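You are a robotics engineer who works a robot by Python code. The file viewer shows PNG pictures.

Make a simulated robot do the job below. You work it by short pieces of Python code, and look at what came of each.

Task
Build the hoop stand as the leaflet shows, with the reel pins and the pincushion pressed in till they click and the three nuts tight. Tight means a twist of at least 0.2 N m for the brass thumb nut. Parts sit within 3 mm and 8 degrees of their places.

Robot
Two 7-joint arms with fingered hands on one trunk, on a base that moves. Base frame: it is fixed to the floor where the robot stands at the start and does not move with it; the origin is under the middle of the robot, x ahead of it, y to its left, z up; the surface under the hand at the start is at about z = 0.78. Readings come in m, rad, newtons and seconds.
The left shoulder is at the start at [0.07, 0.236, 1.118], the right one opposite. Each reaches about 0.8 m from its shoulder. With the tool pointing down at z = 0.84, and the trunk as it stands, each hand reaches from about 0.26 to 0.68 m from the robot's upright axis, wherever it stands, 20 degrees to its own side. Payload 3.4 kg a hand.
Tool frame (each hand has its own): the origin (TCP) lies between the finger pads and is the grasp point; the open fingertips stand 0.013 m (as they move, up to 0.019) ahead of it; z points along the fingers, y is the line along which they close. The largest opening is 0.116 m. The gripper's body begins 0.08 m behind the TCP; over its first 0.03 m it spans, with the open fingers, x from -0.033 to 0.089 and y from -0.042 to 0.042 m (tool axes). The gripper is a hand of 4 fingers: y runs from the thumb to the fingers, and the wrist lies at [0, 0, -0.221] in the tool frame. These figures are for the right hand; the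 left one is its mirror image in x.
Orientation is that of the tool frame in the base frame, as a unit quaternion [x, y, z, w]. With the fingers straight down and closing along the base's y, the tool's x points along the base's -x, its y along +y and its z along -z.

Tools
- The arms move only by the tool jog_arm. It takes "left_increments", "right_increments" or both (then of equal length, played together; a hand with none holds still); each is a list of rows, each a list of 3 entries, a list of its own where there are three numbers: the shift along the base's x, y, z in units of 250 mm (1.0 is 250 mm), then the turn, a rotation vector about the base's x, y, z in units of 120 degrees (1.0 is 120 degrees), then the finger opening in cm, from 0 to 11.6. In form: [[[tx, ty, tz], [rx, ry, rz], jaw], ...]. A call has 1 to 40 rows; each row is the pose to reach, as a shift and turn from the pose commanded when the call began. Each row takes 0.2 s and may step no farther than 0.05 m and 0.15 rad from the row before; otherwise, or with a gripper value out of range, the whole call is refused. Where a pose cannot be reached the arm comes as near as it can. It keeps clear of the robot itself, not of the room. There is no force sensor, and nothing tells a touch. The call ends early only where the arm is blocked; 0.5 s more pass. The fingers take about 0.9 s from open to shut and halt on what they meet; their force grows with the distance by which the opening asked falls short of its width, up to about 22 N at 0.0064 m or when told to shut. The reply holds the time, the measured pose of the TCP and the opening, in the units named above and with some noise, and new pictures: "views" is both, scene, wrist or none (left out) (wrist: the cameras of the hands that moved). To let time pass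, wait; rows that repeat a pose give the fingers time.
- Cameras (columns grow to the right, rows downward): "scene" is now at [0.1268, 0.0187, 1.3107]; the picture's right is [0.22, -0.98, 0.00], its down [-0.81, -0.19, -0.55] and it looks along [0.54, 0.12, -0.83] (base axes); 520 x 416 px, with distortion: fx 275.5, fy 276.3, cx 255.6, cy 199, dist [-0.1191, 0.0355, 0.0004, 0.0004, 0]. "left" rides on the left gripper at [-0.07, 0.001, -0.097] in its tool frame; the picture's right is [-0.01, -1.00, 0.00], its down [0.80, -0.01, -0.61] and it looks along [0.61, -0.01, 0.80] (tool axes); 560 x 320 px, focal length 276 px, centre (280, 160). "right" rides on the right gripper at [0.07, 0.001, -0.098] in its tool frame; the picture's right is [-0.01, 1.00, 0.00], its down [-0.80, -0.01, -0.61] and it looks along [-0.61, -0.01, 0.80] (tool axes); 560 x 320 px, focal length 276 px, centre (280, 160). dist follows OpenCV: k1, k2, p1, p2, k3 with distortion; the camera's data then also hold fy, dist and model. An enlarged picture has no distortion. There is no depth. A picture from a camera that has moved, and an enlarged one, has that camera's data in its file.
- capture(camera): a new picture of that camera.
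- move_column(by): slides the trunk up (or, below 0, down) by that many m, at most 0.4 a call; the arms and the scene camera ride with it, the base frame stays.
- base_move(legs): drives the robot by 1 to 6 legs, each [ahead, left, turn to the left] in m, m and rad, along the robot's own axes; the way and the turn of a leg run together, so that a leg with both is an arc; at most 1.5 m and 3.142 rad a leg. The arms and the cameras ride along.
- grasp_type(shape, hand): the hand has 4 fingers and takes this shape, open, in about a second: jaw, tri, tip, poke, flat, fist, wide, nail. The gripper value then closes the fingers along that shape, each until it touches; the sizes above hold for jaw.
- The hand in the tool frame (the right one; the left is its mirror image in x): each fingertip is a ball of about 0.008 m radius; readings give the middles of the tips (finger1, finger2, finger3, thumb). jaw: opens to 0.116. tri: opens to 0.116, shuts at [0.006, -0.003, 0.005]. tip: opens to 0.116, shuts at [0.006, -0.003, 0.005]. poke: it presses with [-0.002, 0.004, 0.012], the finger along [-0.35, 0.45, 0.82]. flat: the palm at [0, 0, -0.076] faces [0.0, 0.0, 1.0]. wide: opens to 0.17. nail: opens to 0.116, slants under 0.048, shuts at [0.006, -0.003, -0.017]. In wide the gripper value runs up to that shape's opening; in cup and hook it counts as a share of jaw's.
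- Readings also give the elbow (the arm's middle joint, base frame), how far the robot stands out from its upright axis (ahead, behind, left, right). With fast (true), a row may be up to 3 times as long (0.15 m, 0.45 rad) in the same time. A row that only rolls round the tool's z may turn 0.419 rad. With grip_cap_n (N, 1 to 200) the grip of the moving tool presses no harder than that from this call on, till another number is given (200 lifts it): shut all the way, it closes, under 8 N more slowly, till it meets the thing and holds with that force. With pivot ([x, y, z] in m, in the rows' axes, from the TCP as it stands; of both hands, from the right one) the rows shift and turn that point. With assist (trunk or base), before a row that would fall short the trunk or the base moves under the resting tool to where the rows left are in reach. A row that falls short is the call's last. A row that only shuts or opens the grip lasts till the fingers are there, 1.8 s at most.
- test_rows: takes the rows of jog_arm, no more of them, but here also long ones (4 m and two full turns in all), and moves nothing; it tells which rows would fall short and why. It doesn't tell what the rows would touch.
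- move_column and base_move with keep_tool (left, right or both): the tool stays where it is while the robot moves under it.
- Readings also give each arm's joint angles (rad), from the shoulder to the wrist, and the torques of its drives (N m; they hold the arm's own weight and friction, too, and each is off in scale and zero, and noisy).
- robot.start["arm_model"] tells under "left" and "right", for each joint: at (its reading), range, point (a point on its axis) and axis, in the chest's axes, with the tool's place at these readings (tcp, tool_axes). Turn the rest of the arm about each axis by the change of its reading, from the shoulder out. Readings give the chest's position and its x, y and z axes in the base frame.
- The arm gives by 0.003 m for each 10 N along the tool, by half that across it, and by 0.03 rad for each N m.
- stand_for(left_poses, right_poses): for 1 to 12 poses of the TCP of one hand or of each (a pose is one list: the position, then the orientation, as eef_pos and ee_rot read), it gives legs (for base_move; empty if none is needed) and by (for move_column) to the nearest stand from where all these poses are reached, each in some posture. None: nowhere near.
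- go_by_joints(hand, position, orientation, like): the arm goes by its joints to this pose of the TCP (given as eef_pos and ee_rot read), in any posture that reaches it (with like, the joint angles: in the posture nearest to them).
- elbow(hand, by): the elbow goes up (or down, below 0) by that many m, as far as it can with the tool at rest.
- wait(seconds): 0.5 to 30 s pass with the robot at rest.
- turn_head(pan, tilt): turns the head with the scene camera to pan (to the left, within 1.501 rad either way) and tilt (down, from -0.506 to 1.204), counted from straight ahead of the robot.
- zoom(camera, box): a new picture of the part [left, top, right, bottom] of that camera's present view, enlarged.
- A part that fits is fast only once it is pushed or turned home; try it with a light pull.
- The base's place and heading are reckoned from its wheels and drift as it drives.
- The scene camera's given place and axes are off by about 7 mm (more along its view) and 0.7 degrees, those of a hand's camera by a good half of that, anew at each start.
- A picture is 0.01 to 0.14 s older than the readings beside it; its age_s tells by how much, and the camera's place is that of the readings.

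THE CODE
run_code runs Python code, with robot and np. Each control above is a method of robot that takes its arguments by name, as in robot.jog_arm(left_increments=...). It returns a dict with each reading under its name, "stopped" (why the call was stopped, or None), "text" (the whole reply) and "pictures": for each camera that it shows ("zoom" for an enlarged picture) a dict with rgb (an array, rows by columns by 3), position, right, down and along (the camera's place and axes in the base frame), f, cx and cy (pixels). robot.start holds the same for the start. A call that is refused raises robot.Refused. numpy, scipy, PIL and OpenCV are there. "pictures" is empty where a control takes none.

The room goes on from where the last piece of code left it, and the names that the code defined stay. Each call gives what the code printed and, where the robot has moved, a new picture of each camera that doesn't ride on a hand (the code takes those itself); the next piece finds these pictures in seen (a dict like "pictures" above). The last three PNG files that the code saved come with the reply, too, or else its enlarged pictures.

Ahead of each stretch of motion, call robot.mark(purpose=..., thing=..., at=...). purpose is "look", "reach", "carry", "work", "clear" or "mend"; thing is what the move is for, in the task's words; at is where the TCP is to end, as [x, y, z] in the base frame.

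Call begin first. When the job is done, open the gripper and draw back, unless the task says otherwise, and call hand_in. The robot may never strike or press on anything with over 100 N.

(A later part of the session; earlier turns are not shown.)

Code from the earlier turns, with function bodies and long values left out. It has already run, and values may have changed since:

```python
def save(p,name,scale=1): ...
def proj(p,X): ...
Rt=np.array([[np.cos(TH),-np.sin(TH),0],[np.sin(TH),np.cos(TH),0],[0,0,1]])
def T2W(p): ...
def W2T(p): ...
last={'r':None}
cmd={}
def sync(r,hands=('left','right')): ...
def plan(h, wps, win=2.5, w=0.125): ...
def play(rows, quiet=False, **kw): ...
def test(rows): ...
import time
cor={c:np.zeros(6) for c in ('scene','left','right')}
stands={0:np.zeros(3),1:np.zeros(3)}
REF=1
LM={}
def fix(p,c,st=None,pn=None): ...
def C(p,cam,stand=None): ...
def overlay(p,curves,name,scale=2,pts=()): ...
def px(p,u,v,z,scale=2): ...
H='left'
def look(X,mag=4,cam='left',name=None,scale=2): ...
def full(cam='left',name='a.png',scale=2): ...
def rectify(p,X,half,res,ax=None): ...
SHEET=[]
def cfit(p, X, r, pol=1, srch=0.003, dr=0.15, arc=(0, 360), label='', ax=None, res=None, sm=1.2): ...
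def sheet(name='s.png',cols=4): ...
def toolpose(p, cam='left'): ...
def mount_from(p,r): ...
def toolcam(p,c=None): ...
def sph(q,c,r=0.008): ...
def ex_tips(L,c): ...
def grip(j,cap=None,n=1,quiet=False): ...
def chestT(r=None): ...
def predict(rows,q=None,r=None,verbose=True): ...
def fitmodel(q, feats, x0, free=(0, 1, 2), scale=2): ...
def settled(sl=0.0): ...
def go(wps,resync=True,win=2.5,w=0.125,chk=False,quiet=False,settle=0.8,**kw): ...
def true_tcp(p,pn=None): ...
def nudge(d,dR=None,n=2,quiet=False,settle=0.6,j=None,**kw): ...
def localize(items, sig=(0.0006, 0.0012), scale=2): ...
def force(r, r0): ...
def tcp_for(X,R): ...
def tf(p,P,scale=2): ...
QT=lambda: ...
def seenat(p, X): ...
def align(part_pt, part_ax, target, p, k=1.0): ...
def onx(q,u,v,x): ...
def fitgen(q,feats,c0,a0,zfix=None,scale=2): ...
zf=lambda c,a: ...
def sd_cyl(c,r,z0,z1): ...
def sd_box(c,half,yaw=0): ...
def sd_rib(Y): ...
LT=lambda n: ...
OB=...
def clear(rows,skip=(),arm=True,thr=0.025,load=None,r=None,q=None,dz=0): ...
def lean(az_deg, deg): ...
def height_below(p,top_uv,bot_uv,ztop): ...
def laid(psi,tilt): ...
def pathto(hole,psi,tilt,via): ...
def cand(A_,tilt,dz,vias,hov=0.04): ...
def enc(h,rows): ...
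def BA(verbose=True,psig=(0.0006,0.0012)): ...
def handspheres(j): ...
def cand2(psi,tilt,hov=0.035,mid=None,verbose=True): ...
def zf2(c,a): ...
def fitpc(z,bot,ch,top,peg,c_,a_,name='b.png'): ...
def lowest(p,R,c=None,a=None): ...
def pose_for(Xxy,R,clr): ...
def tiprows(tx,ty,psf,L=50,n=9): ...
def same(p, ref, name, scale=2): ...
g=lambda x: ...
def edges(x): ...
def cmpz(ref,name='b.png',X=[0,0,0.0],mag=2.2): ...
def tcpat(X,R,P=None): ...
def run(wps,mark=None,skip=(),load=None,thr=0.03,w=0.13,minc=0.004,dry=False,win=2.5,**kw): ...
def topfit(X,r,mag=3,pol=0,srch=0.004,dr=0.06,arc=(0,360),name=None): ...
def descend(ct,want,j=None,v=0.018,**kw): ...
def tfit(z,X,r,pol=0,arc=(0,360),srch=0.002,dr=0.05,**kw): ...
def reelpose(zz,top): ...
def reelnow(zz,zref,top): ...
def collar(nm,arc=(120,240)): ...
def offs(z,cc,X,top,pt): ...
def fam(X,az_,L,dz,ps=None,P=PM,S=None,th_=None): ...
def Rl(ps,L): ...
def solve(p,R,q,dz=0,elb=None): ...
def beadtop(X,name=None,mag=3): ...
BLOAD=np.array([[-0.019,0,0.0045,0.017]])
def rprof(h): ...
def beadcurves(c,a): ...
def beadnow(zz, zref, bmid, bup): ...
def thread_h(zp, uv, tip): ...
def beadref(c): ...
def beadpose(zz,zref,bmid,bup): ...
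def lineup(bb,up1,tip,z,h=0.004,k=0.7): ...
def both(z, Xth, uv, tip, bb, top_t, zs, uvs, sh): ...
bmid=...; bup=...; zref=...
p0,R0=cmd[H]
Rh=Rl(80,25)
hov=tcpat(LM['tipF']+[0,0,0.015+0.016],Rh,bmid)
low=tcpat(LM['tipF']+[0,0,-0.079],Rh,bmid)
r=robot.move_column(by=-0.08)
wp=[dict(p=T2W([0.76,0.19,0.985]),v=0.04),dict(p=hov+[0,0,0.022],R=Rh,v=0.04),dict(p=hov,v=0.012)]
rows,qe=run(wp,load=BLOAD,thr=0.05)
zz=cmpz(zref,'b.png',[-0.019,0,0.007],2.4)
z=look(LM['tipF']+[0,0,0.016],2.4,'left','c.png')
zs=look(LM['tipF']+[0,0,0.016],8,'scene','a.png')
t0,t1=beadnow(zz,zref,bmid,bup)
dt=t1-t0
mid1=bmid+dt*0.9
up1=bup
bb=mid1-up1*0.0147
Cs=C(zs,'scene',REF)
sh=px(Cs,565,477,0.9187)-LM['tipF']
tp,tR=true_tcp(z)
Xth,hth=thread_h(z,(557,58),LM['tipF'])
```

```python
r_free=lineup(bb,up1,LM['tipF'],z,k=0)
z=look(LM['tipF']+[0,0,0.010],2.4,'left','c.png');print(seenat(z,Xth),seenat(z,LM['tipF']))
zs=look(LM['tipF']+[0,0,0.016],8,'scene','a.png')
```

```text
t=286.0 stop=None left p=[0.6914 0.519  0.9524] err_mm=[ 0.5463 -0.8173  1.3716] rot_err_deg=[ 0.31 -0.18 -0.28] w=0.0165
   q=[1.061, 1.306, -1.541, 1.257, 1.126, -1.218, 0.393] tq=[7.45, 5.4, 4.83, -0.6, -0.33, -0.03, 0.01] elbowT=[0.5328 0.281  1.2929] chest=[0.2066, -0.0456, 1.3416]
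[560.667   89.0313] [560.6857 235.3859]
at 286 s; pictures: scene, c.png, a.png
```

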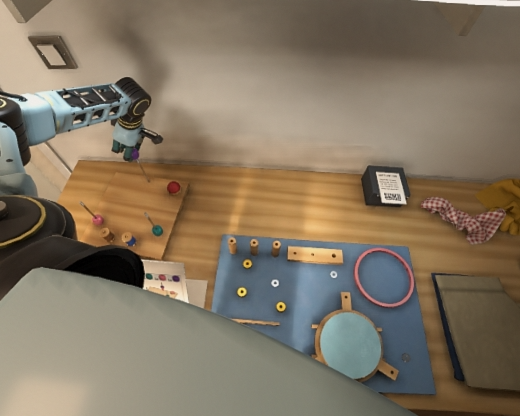

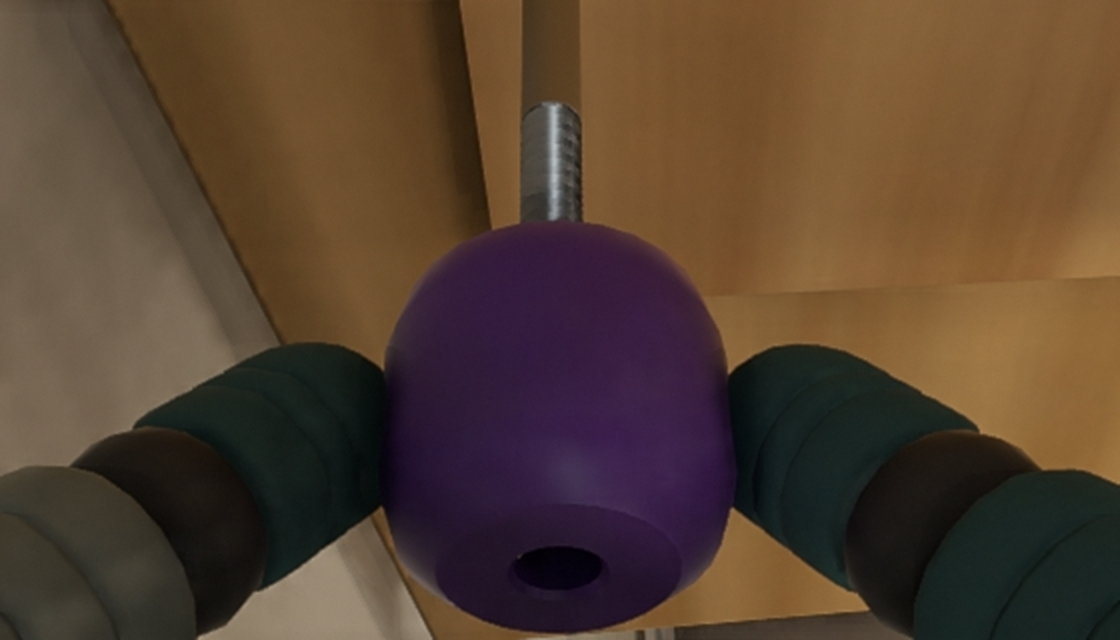

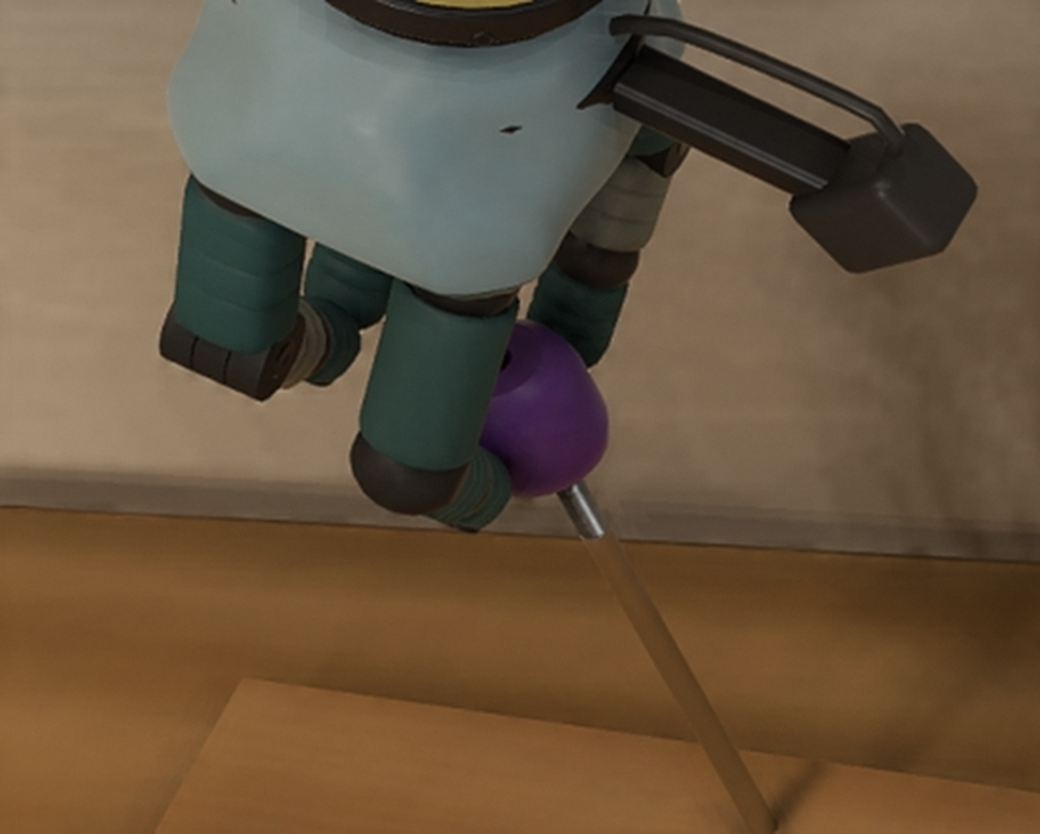

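```python
o=both(z,Xth,(551.5,102),LM['tipF'],bb,mid1+up1*0.015,zs,(494,361),sh)
if np.linalg.norm(o[:2])<0.0025:
    p0,R0=cmd[H];dl=np.r_[-o[:2]*0.9,0]
    r=play({H:[(p0+dl+[0,0,-h],R0,0) for h in (0.0015,0.006,0.011,0.017)]});time.sleep(0.5);print(force(r,r_free))
    zz2=cmpz(zz,'b.png',[-0.019,0,0.007],2.4);save(zz2,'a.png',2)
```

```text
pose error mm/mrad [-0.64 -0.83 -0.61 -0.57  0.25  0.26] res [ 0.4 -0.5]
hand offset T [-0.27  0.61  5.2 ] scene sideways residual -0.24 fused T [-0.25  0.86  5.2 ]
t=287.1 stop=None left p=[0.693  0.518  0.9345] err_mm=[ 1.7079 -1.1442  0.4716] rot_err_deg=[ 0.21 -0.13 -0.19] w=0.0165
   q=[1.03, 1.265, -1.548, 1.206, 1.126, -1.178, 0.4] tq=[7.51, 5.4, 4.53, -0.55, -0.33, -0.05, -0.01] elbowT=[0.5357 0.2703 1.2871] chest=[0.2067, -0.0456, 1.3416]
[ 0.4298  0.2305 -0.1748]
at 287 s; pictures: scene, b.png, a.png
```

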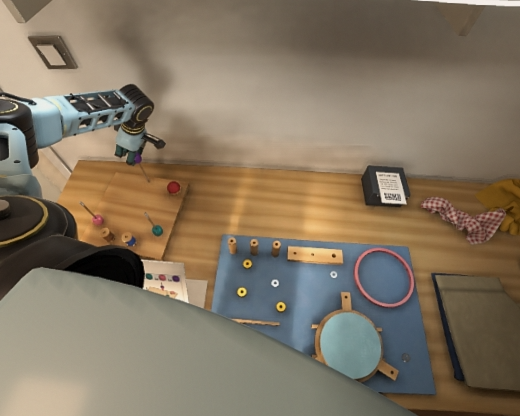

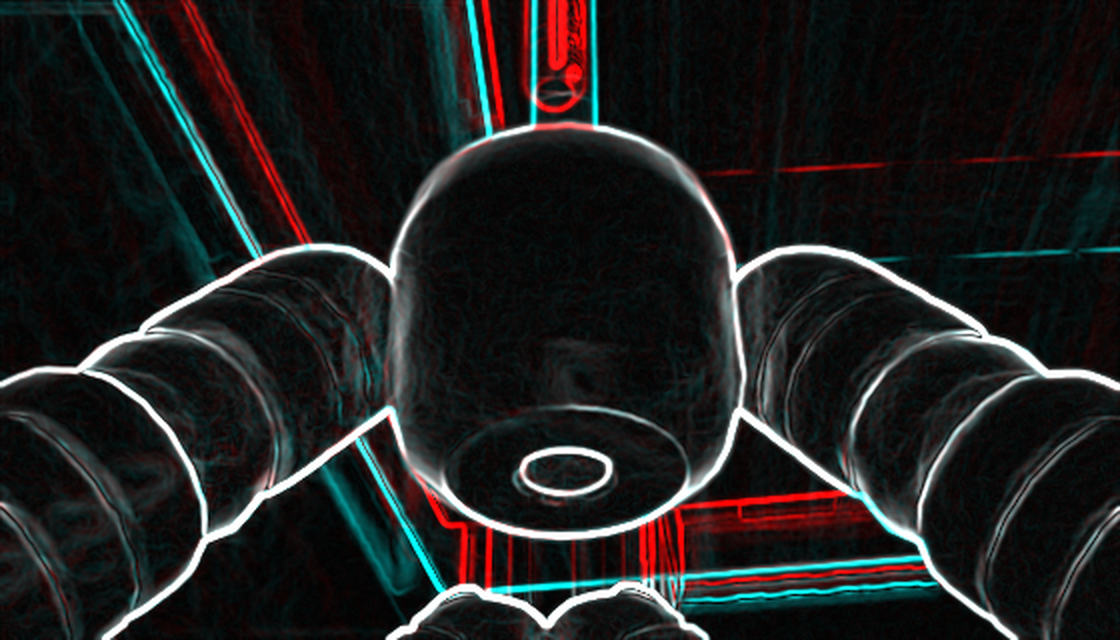

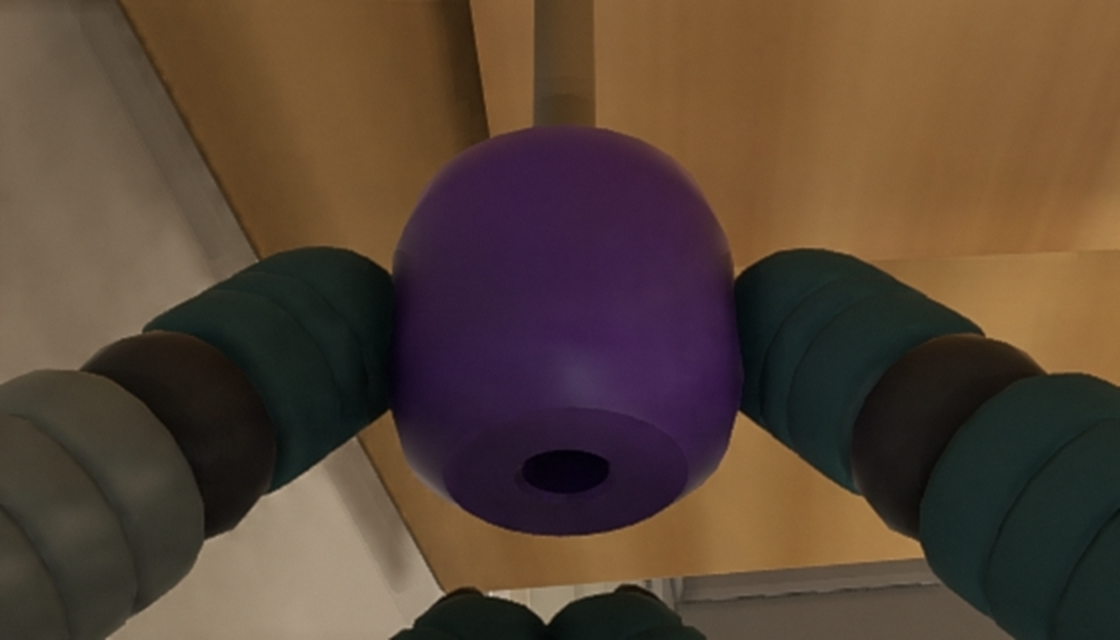

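```python
p0,R0=cmd[H]
r=play({H:[(p0+[0,0,-h],R0,0) for h in (0.008,0.021,0.038,0.056,0.072,0.083)]});time.sleep(0.3);print(force(r,r_free),r['left_fingertips'])
robot.mark(purpose='clear',thing='purple bead',at=[float(x) for x in cmd[H][0]+[0,0,0.1]])
r=grip(3.8);time.sleep(0.6)
pf=full('left','a.png')
zs=look(T2W([0.591,-0.088,0.82]),6,'scene','c.png')
zs=look(T2W([0.70,0.28,0.83]),3,'scene','b.png')
```

```text
t=288.8 stop=None left p=[0.6912 0.5176 0.8518] err_mm=[-0.0921 -1.5442  0.7716] rot_err_deg=[ 0.29  0.1  -0.05] w=0.0158
   q=[0.88, 1.042, -1.553, 0.881, 1.157, -0.998, 0.368] tq=[7.79, 6.83, 3.03, -0.34, -0.09, -0.12, 0.0] elbowT=[0.5511 0.23   1.2404] chest=[0.2068, -0.0457, 1.3416]
[  8.8832   4.9711 -10.7954] [[-0.0194, 0.0191, 0.0052], [0.019, 0.0072, 0.0038], [0.0194, -0.0054, 0.0051], [-0.0179, -0.0202, 0.0055]]
t=289.9 stop=None left p=[0.6909 0.5173 0.8518] err_mm=[-0.3921 -1.8442  0.7716] rot_err_deg=[ 0.2  -0.    0.01] w=0.0372
   q=[0.88, 1.042, -1.553, 0.883, 1.157, -0.998, 0.37] tq=[8.77, 6.69, 3.4, -1.01, -0.27, -0.1, -0.02] elbowT=[0.5511 0.23   1.2404] chest=[0.2066, -0.0458, 1.3416]
   tips [[-0.0189, 0.0279, 0.0058], [0.0191, 0.0266, 0.0046], [0.0184, -0.0262, 0.0045], [-0.0178, -0.0269, 0.0047]]
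at 290 s; pictures: scene, a.png, c.png, b.png
```

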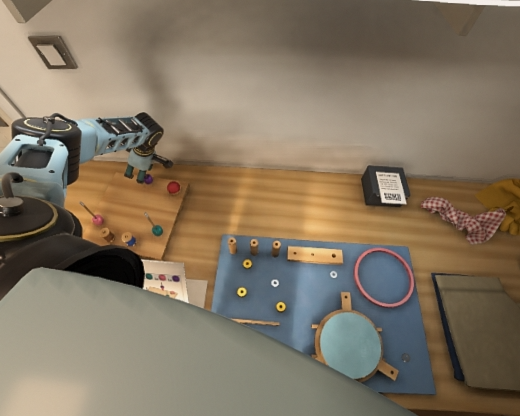

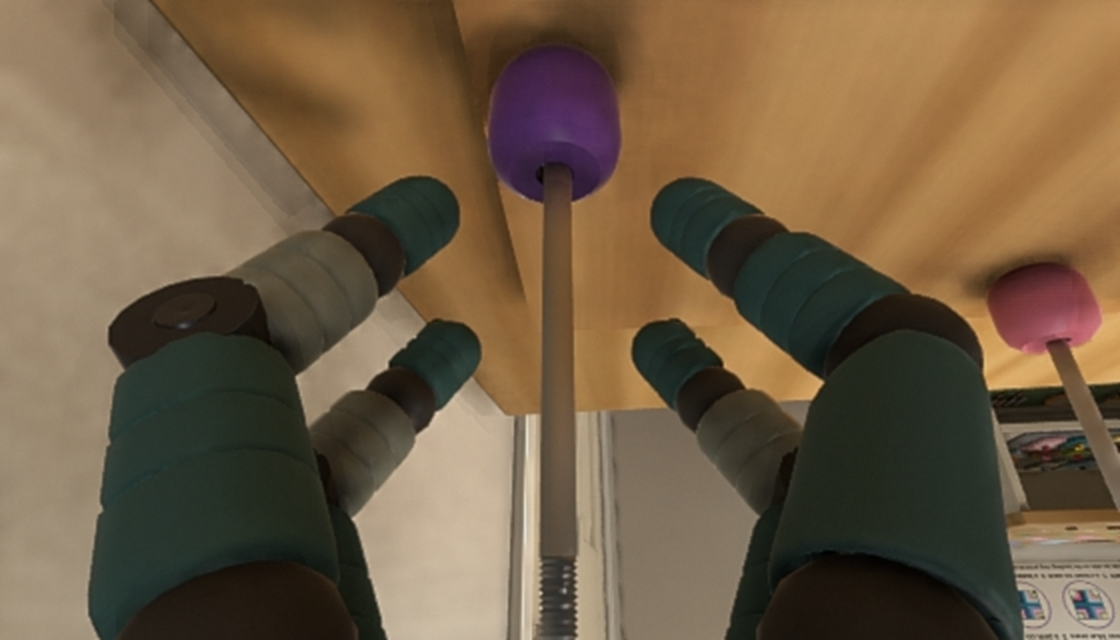

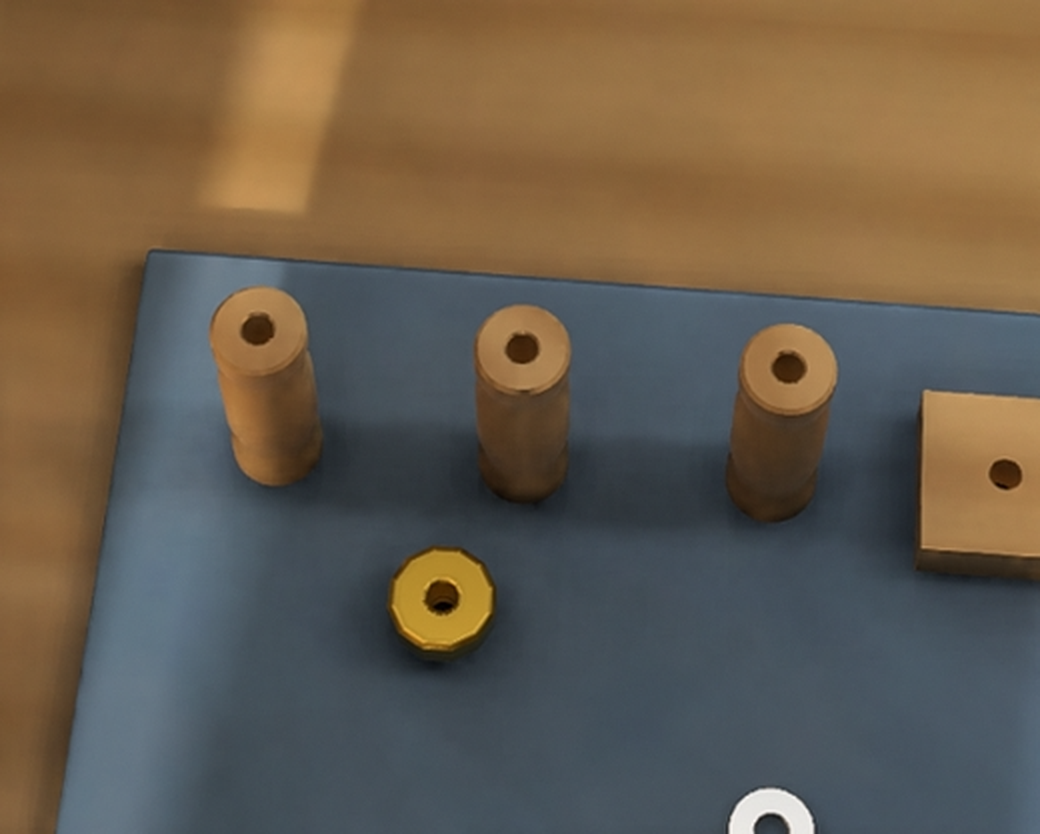

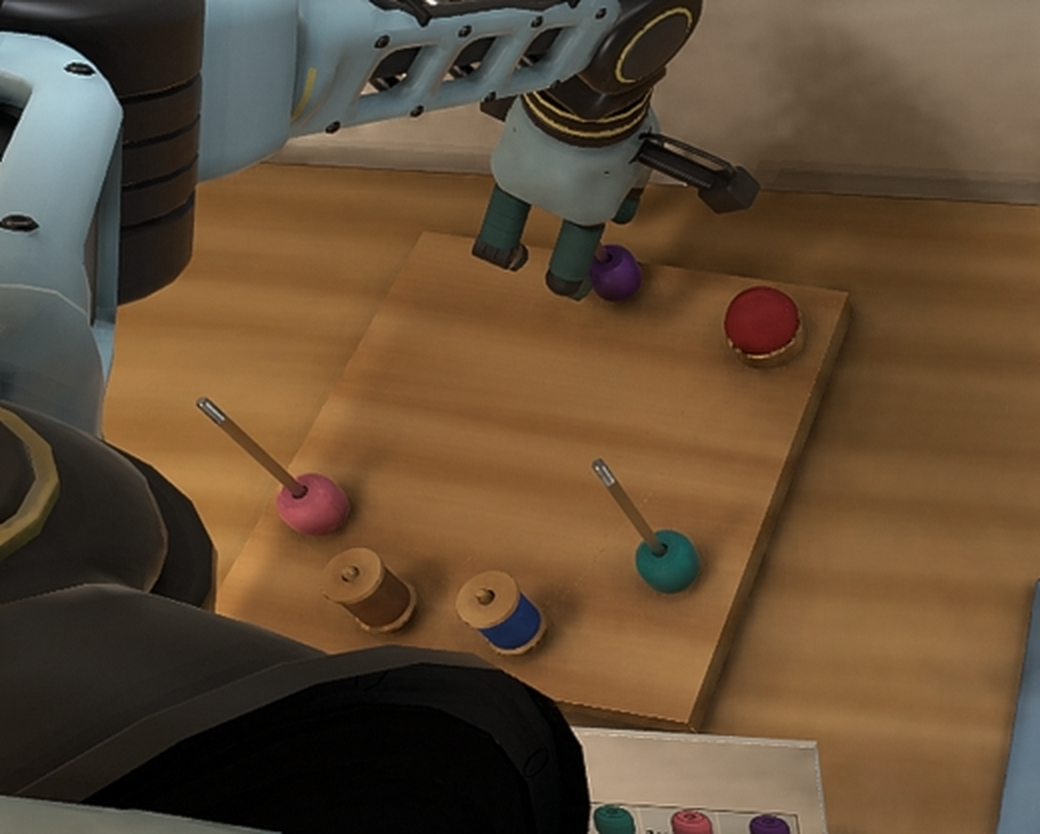

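```python
fF=LT('footF');OB['beadF']=sd_cyl(fF[:2],0.015,0.7987,0.8287)
_clear=clear
def run(wps,mark=None,skip=(),load=None,thr=0.03,w=0.13,dry=False,win=2.5,**kw):
    rows=plan(H,wps,win=win,w=w)
    import io,contextlib,re
    b=io.StringIO()
    with contextlib.redirect_stdout(b): qe=clear(rows,skip=skip,load=load,thr=max(thr,0.03))
    txt=b.getvalue();print(txt,end='')
    bad=[m for m in re.findall(r'(\w+) (-?\d+)mm\((\S+?),(\d+)\)',txt) if (m[2] in('elbow','upper','fore','wrist') and int(m[1])<12) or (int(m[1])<3 and int(m[3])>1)]
    t=test({H:rows}).split('\n')[0]
    if dry or bad or not t.startswith('every'): print('NOT RUN',t,bad);return rows,None if not dry else qe
    if mark: robot.mark(purpose=mark[0],thing=mark[1],at=[float(x) for x in mark[2]])
    r=play({H:rows},**kw);time.sleep(0.6);return rows,qe
def spintop(X,name=None,mag=2.4):
    z=look(X-[0,0,0.025],mag,'left',name);Cz=C(z,'left',REF)
    h,r2,s2=cfit(Cz,X-[0,0,0.0005],0.0035,1,srch=0.004,dr=0.05,label='bore');c,rr,sc=cfit(Cz,h+[0,0,0.0005],0.0095,0,srch=0.001,dr=0.1,label='top')
    tp,tR=true_tcp(z);ct=tR.inv().apply(h-[0,0,0.0345]-tp)
    print('bore',W2T(h).round(4),round(r2*1000,2),'top r',round(rr*1000,2),'middle in tool',(ct*1000).round(2));return h+[0,0,0.0005],ct,z
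for k in ('sp1','sp2','sp3'): LM[k][2]=0.8565
p0,R0=cmd[H];Rg=Rl(88,15);gp=tcpat(LM['sp1']-[0,0,0.035],Rg)
wp=[dict(p=p0+T2W([-0.008,-0.05,0.04]),v=0.03),dict(p=T2W([0.73,0.10,0.915]),R=Rg,v=0.04),dict(p=gp+T2W([0.02,0.0,0.085]),v=0.04,j=3.6),dict(p=gp+T2W([0,-0.010,0.055]),v=0.02)]
rows,qe=run(wp,mark=('reach','spindle',gp))
if qe is not None:
    c,ct,z=spintop(LM['sp1'],'c.png');sheet('s.png');print(settled()[0]-cmd[H][0]);clear([(gp,Rg,3.2)],skip=('sp1',))
```

```text
15 rows; beadF 10mm(f-1-1,0), rodF 15mm(f-1-1,0), sp1 17mm(f-1-1,14), wall 19mm(f11,0)
   ik err 0.0 joint margin 0.52 end q [ 0.89  0.91 -1.59  1.91  0.95 -1.47  1.52] elbow [0.5617 0.1988 1.2224]
t=293.9 stop=None left p=[0.5739 0.1501 0.8864] err_mm=[ 0.9375 -0.3993  0.8169] rot_err_deg=[ 0.39  0.1  -0.21] w=0.0362
   q=[0.899, 0.908, -1.597, 1.913, 0.951, -1.477, 1.525] tq=[8.08, 2.08, 4.49, 2.12, 0.02, -0.11, -0.04] elbowT=[0.5633 0.1981 1.2228] chest=[0.2055, -0.0476, 1.3412]
bore [ 0.5914 -0.0264  0.856 ] 3.57 top r 10.07 middle in tool [-20.76  -0.    61.8 ]
[-0.0002 -0.0013  0.001 ]
1 rows; 
   ik err 0.0 joint margin 0.67 end q [ 0.82  0.86 -1.64  1.75  0.89 -1.34  1.49] elbow [0.554  0.1884 1.204 ]
at 294 s; pictures: scene, c.png, s.png
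```

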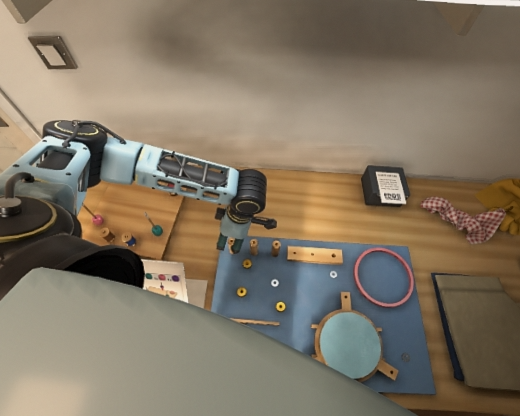

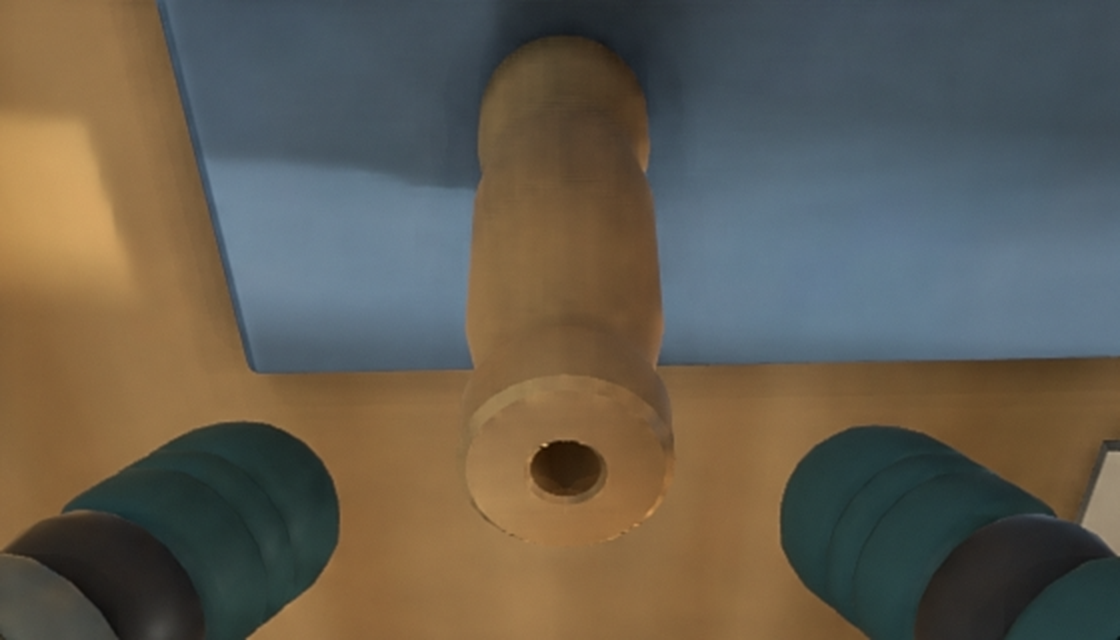

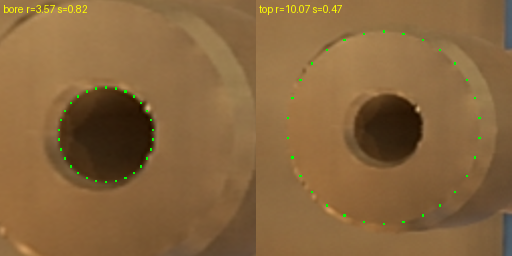

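```python
def spingrab(c,ct):
    r=descend(ct,[-0.0184,0.0005,0.0045],j=3.0)
    c,ct,z=spintop(c,'c.png',1.9);SHEET.clear();R=cmd[H][1]
    e=R.apply(ct-[-0.0186,0.0005,0.0045]);e[2]=0;print('horizontal offset T',(e@Rt*1000).round(2))
    if np.linalg.norm(e)>0.0014:
        r=nudge(e*0.9,n=1);c,ct,z=spintop(c,'c.png',1.9);SHEET.clear();e=R.apply(ct-[-0.0186,0.0005,0.0045]);e[2]=0;print('horizontal offset T',(e@Rt*1000).round(2))
    if np.linalg.norm(e)>0.002: return None
    zpre=z;tp,tR=true_tcp(z);up0=tR.inv().apply([0,0,1.])
    r=grip(0,cap=3.5,n=2)
    s=settled();zr=look(s[0]+s[1].apply([-0.018,0,0.0]),1.9,'left','b.png')
    return zpre,ct,up0,zr
G=spingrab(c,ct)
```

```text
t=295.5 stop=None left p=[0.5684 0.1613 0.8301] err_mm=[-0.8727 -1.2038  0.4746] rot_err_deg=[ 0.39  0.1  -0.21] w=0.0304
   q=[0.836, 0.859, -1.662, 1.768, 0.888, -1.342, 1.51] tq=[7.5, 2.95, 4.16, 2.49, -0.07, -0.12, -0.01] elbowT=[0.5558 0.1925 1.2055] chest=[0.2054, -0.0476, 1.3407]
bore [ 0.5921 -0.026   0.856 ] 3.5 top r 10.11 middle in tool [-18.64   2.68   4.45]
horizontal offset T [ 2.17 -0.12  0.  ]
t=296.1 stop=None left p=[0.5704 0.1622 0.8301] err_mm=[-0.7769 -0.762   0.4746] rot_err_deg=[ 0.39  0.1  -0.21] w=0.0306
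   q=[0.836, 0.855, -1.658, 1.758, 0.89, -1.339, 1.501] tq=[8.41, 2.38, 4.25, 2.13, 0.04, -0.15, -0.05] elbowT=[0.5569 0.1906 1.2036] chest=[0.2055, -0.0476, 1.3407]
   settled [0.5701 0.1626 0.8296] err_mm [-1.11 -0.36  0.01] [ 0.38  0.1  -0.28]
bore [ 0.5923 -0.0263  0.856 ] 3.45 top r 9.98 middle in tool [-18.74   0.29   3.28]
horizontal offset T [-0.23 -0.45  0.  ]
t=297.5 stop=None left p=[0.5701 0.1621 0.8298] err_mm=[-1.0769 -0.862   0.1746] rot_err_deg=[ 0.39  0.1  -0.21] w=0.0127
   q=[0.836, 0.855, -1.66, 1.758, 0.89, -1.339, 1.503] tq=[8.13, 2.71, 4.02, 2.4, -0.01, -0.19, -0.01] elbowT=[0.5569 0.1906 1.2036] chest=[0.2054, -0.0476, 1.3407]
   tips [[-0.0191, 0.018, 0.0044], [0.0186, 0.0072, 0.0054], [0.02, -0.0072, 0.0042], [-0.0177, -0.0186, 0.0049]]
at 298 s; pictures: scene, c.png, b.png
```

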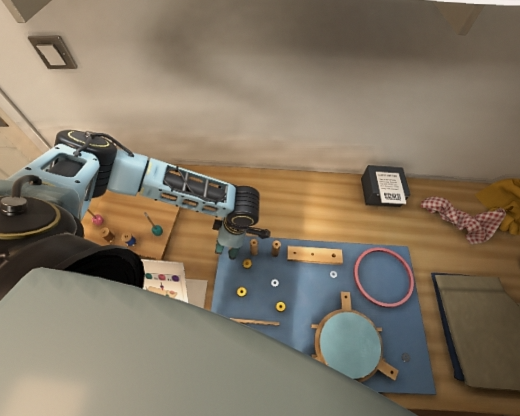

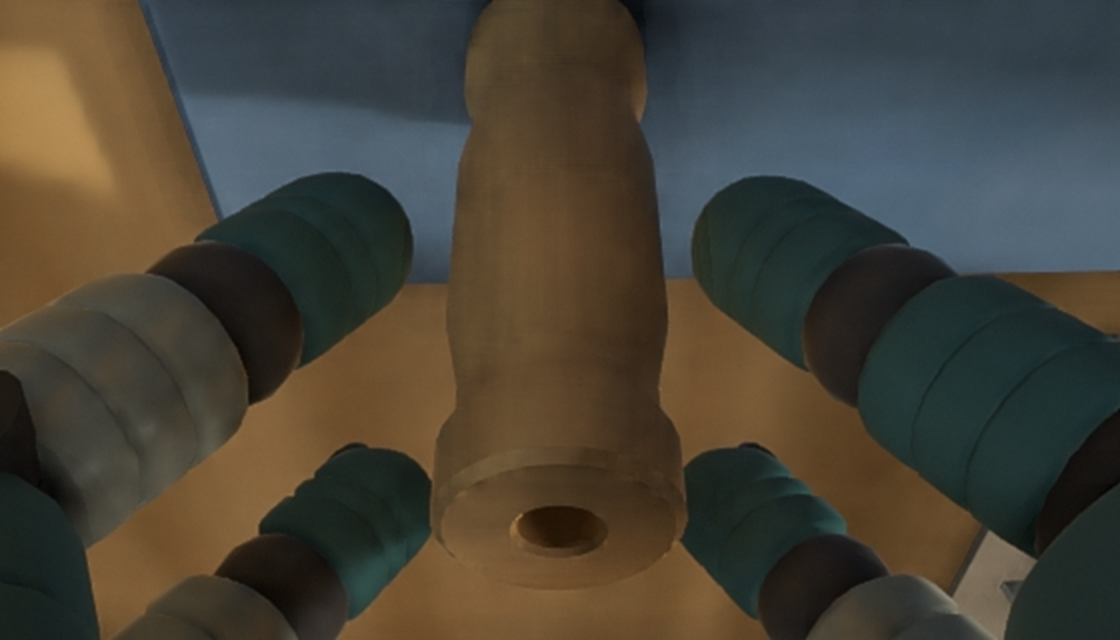

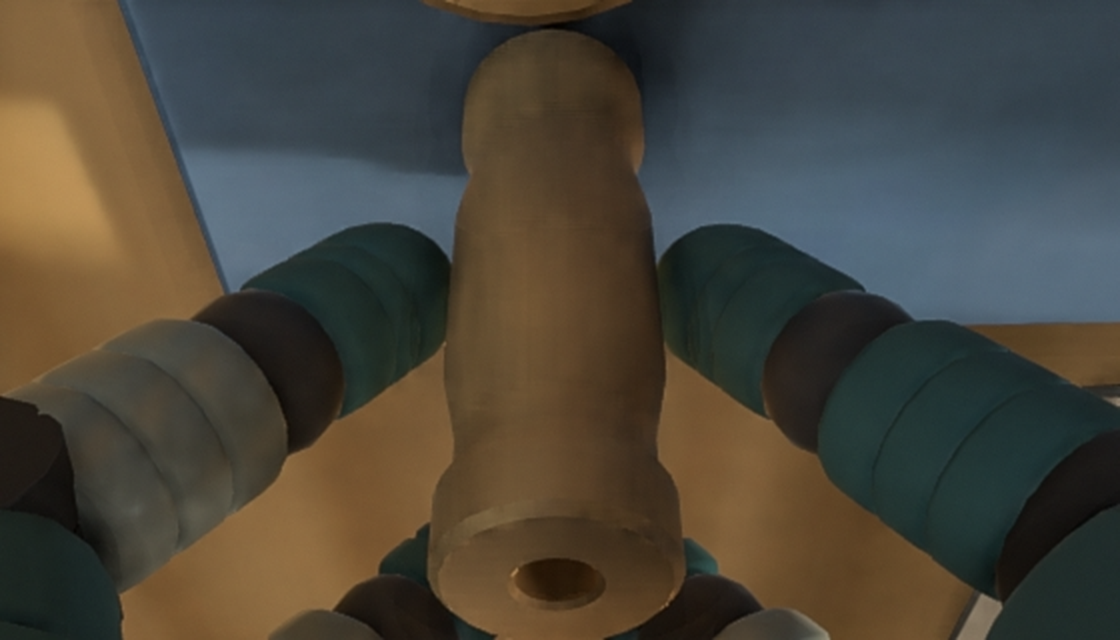

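```python
zpre,smid,sup,zref=G;smid=np.array([-0.0187,0.0004,0.0039])
def spinfit(zz,mid,up):
    t,_,s1=tfit(zz,mid+up*0.0345,0.0035,1,dr=0,srch=0.0025,ax=-up,label='bore')
    b,_,s2=tfit(zz,mid-up*0.034,0.011,0,arc=(100,260),dr=0,srch=0.003,ax=-up,label='foot')
    return t,b
def spinpose(zz,zref,mid,up):
    t0,b0=spinfit(zref,mid,up);t1,b1=spinfit(zz,mid,up)
    T_=mid+up*0.035+(t1-t0);B_=mid-up*0.035+(b1-b0);print('top shift',((t1-t0)*1000).round(2),'foot shift',((b1-b0)*1000).round(2),'ref foot fit',((b0-mid+up*0.034)*1000).round(2))
    u=(T_-B_)/np.linalg.norm(T_-B_);return T_,B_,u
def sload(mid,up): return np.array([np.r_[mid+up*h,0.011] for h in (-0.026,-0.012,0,0.012,0.026)])
del OB['sp1']
p0,R0=cmd[H];Rh=Rl(85,15)
hov=tcpat(LM['tipF']+[0,0,0.035+0.020],Rh,smid);low=tcpat(LM['footF']+[0,0,0.065],Rh,smid)
wp=[dict(p=p0+[0,0,0.04],v=0.014),dict(p=T2W([0.66,0.06,0.94]),v=0.04),dict(p=T2W([0.76,0.20,1.0]),v=0.04),dict(p=hov+[0,0,0.018],R=Rh,v=0.035),dict(p=hov,v=0.012)]
rows,qe=run(wp,load=sload(smid,sup),skip=('table','mat'),mark=('carry','spindle',low))
if qe is not None:
    clear([(low,Rh,3.2)],thr=0.04);print(last['r']['left_fingertips'])
    zz=cmpz(zref,'b.png',[-0.018,0,0.0],1.9);sT,sB,su=spinpose(zz,zref,smid,sup);sheet('s.png')
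    z=look(LM['tipF']+[0,0,0.016],2.4,'left','c.png');print(seenat(z,LM['tipF']))
    zs=look(LM['tipF']+[0,0,0.04],8,'scene','a.png');print((proj(C(zs,'scene',REF),LM['tipF'])+.5)*2-.5)
```

```text
18 rows; rodF 17mm(load,17)
   ik err 0.0 joint margin 0.58 end q [ 1.09  1.36 -1.47  1.19  1.35 -1.25  0.26] elbow [0.5225 0.2841 1.3055]
t=302.2 stop=None left p=[0.6869 0.5194 0.982 ] err_mm=[-1.1477 -0.7231 -0.307 ] rot_err_deg=[ 0.37 -0.06  0.14] w=0.0121
   q=[1.037, 1.379, -1.398, 1.232, 1.318, -1.265, 0.283] tq=[7.41, 6.11, 5.28, -0.13, -0.22, -0.14, 0.01] elbowT=[0.5197 0.29   1.3053] chest=[0.2055, -0.0464, 1.3414]
1 rows; rodF 11mm(f-11,0), wall 20mm(f11,0), beadF 27mm(f-11,0)
   ik err 0.0 joint margin 0.78 end q [ 0.89  1.1  -1.47  0.82  1.41 -1.01  0.18] elbow [0.5472 0.2397 1.2495]
[[-0.0196, 0.0156, 0.0038], [0.0195, 0.0063, 0.0045], [0.0192, -0.0058, 0.0038], [-0.0185, -0.0167, 0.0037]]
top shift [-0.85 -0.05 -0.23] foot shift [0.6  0.37 0.17] ref foot fit [0.43 0.21 0.12]
[561.5468 174.6431]
[611.6163 566.8971]
at 302 s; pictures: scene, s.png, c.png, a.png
```

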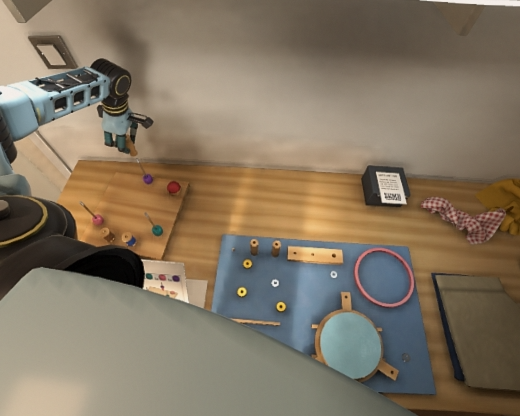

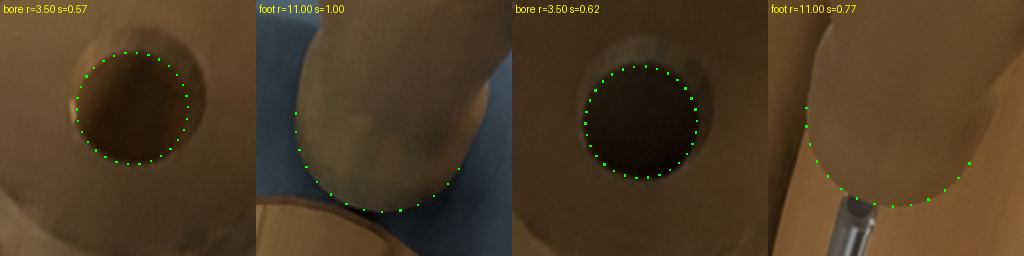

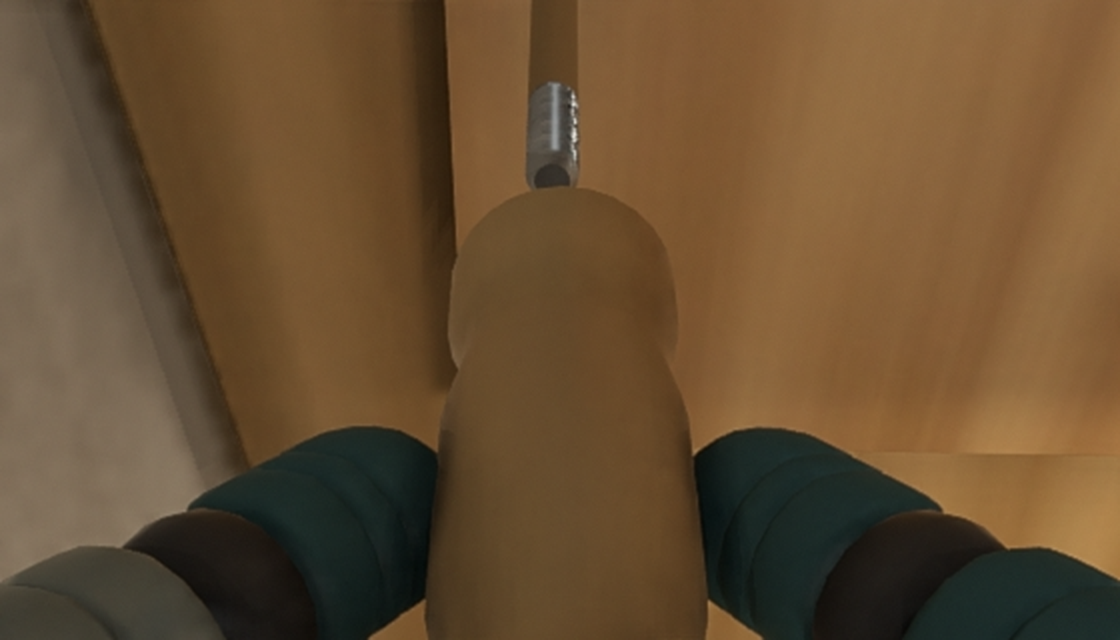

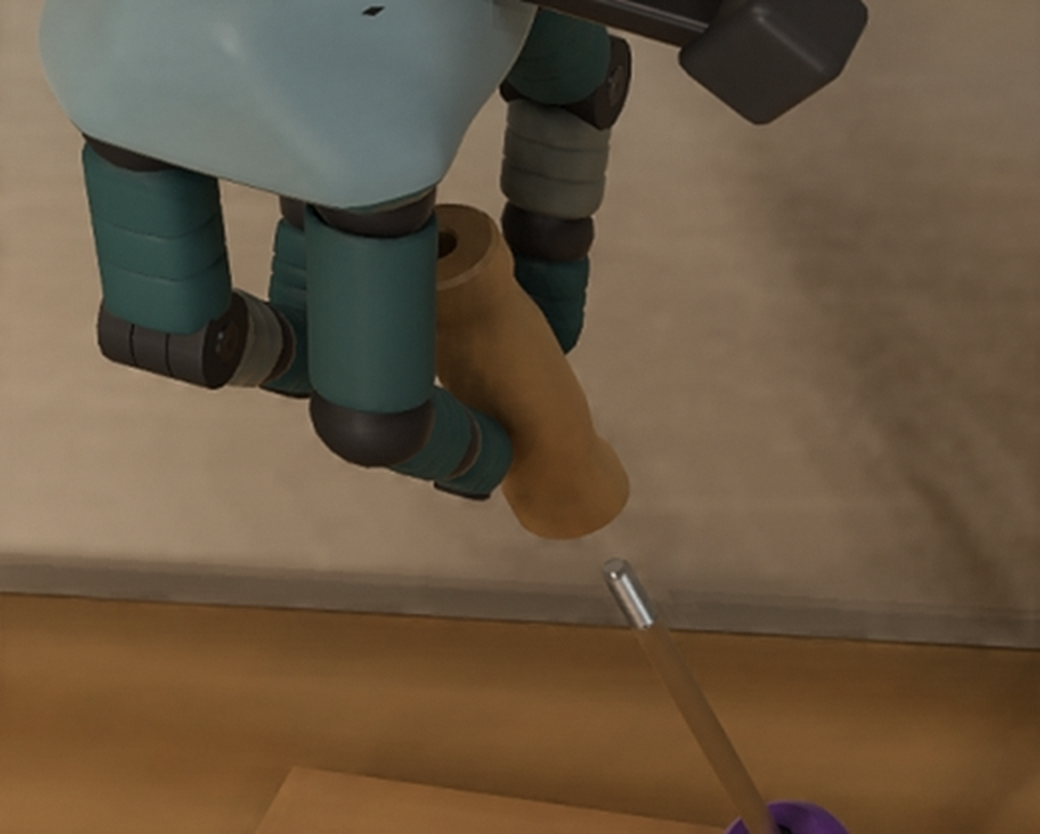

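```python
def azto(Cp,X):
    v=(Cp['position']-X)@Rt;return np.degrees(np.arctan2(v[1],v[0]))
def threadfit(Cp,tip,srch=0.003):
    X=tip-[0,0,0.0157];a=azto(Cp,X);c,_,sc=cfit(Cp,X,0.003,0,srch=srch,dr=0,arc=(a-70,a+70),label='thread');return c
def measure(tipn,foot_t,foot_r,foot_h,bot_t,mags=8):
    # foot_t: centre (tool frame) of a circle of the part that shows in the scene camera
    tip=LM[tipn]
    z=look(tip+[0,0,0.004],3,'left','c.png');Cz=fix(z,cor['left'],stands[REF],None);c=threadfit(Cz,tip)
    tp,tR=localize([(z,tip-[0,0,0.0157],(proj(Cz,c)+.5)*2-.5)]);o=tp+tR.apply(bot_t)-tip
    zs=look(tip+[0,0,0.02],mags,'scene','a.png');Cs=C(zs,'scene',REF);sh=threadfit(Cs,tip,0.004)-(tip-[0,0,0.0157])
    F=tp+tR.apply(foot_t)+sh;a=azto(Cs,F);cf,_,sc=cfit(Cs,F,foot_r,0,srch=0.003,dr=0,arc=(a-foot_h,a+foot_h),label='foot');es=cf-F
    v=(tip-Cs['position'])*[1,1,0];v/=np.linalg.norm(v);ns=np.cross(v,[0,0,1])
    u=(tip-Cz['position'])*[1,1,0];u/=np.linalg.norm(u);nu=np.cross(u,[0,0,1])
    A=np.array([nu[:2]/0.3,u[:2]/1.0,ns[:2]/0.4]);e=np.linalg.lstsq(A,np.array([0,0,es@ns/0.4]),rcond=None)[0]
    print('hand offset T',(o@Rt*1000).round(2),'scene residual sideways',round(es@ns*1000,2),'along',round(es@v*1000,2),'fused T',((o+np.r_[e,0])@Rt*1000).round(2));sheet('s.png')
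    return o+np.r_[e,0],z
o,z=measure('tipF',sB+su*0.001,0.011,85,sB)
```

```text
pose error mm/mrad [-0.92 -0.62 -0.22 -0.44  0.56  0.32] res [ 0.5 -0.2]
hand offset T [-1.45 -0.34 19.76] scene residual sideways -0.06 along 0.97 fused T [-1.45 -0.29 19.76]
at 302 s; pictures: c.png, a.png, s.png
```

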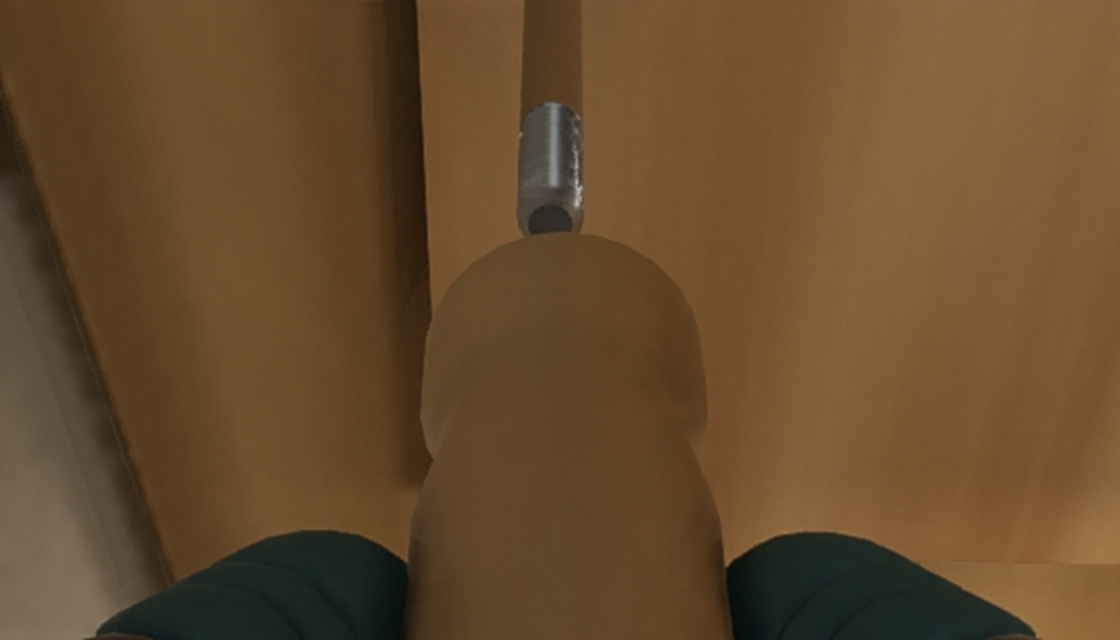

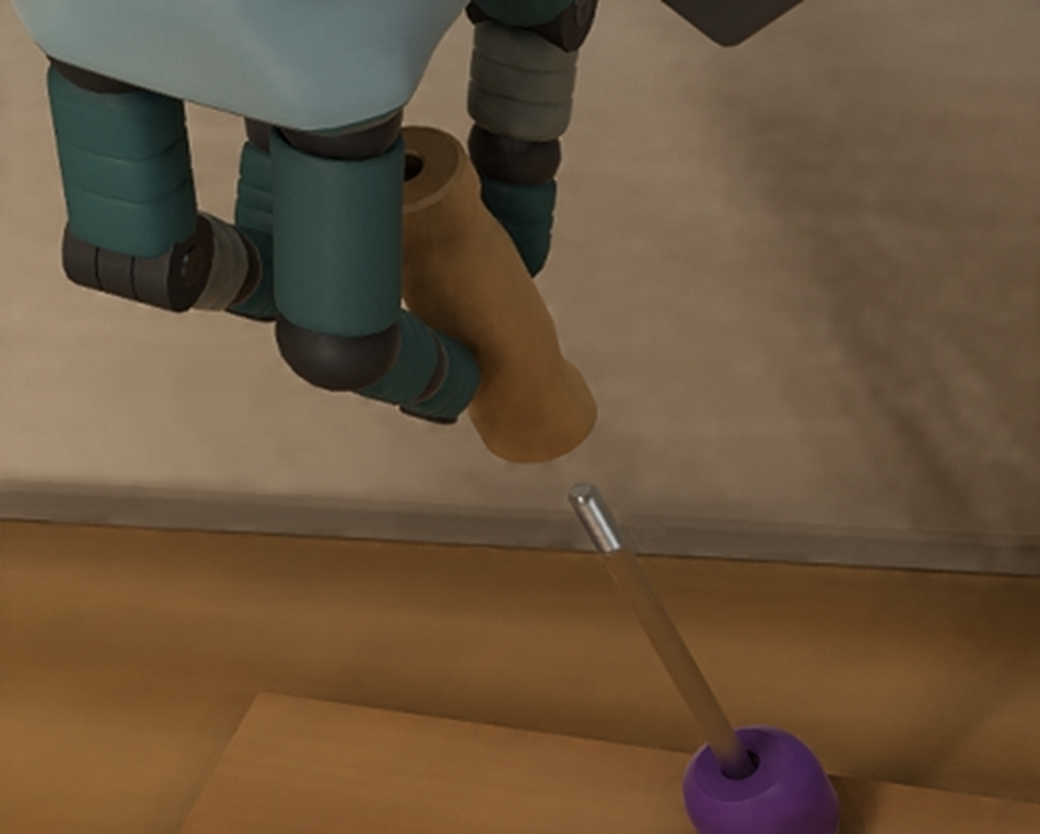

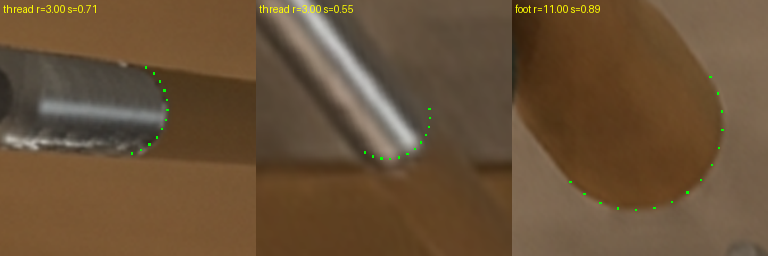

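```python
r_free=lineup(sB,su,LM['tipF'],z,h=0.006,k=0.9)
s=settled();zz=look(s[0]+s[1].apply([-0.018,0,0.0]),1.9,'left',None);sT,sB,su=spinpose(zz,zref,smid,sup);SHEET.clear()
o,z=measure('tipF',sB+su*0.001,0.011,85,sB);print(true_tcp(z)[1].apply(su)@Rt)
```

```text
t=303.2 stop=None left p=[0.6897 0.5181 0.9675] err_mm=[ 0.1784 -3.7057 -0.7201] rot_err_deg=[0.25 0.07 0.04] w=0.0121
   q=[1.061, 1.335, -1.466, 1.155, 1.367, -1.222, 0.246] tq=[8.19, 5.7, 4.65, -0.56, -0.21, 0.01, 0.01] elbowT=[0.5275 0.2833 1.3025] chest=[0.2054, -0.0452, 1.3425]
top shift [-0.88 -0.04 -0.24] foot shift [0.62 0.32 0.17] ref foot fit [0.43 0.21 0.12]
pose error mm/mrad [ 0.72 -0.2  -0.2  -0.17 -0.42 -0.2 ] res [-0.3 -0.2]
hand offset T [ 0.51 -1.96  4.64] scene residual sideways -0.36 along 1.0 fused T [ 0.5  -1.6   4.64]
[0.0035 0.0016 1.    ]
at 303 s; pictures: scene, c.png, a.png, s.png
```

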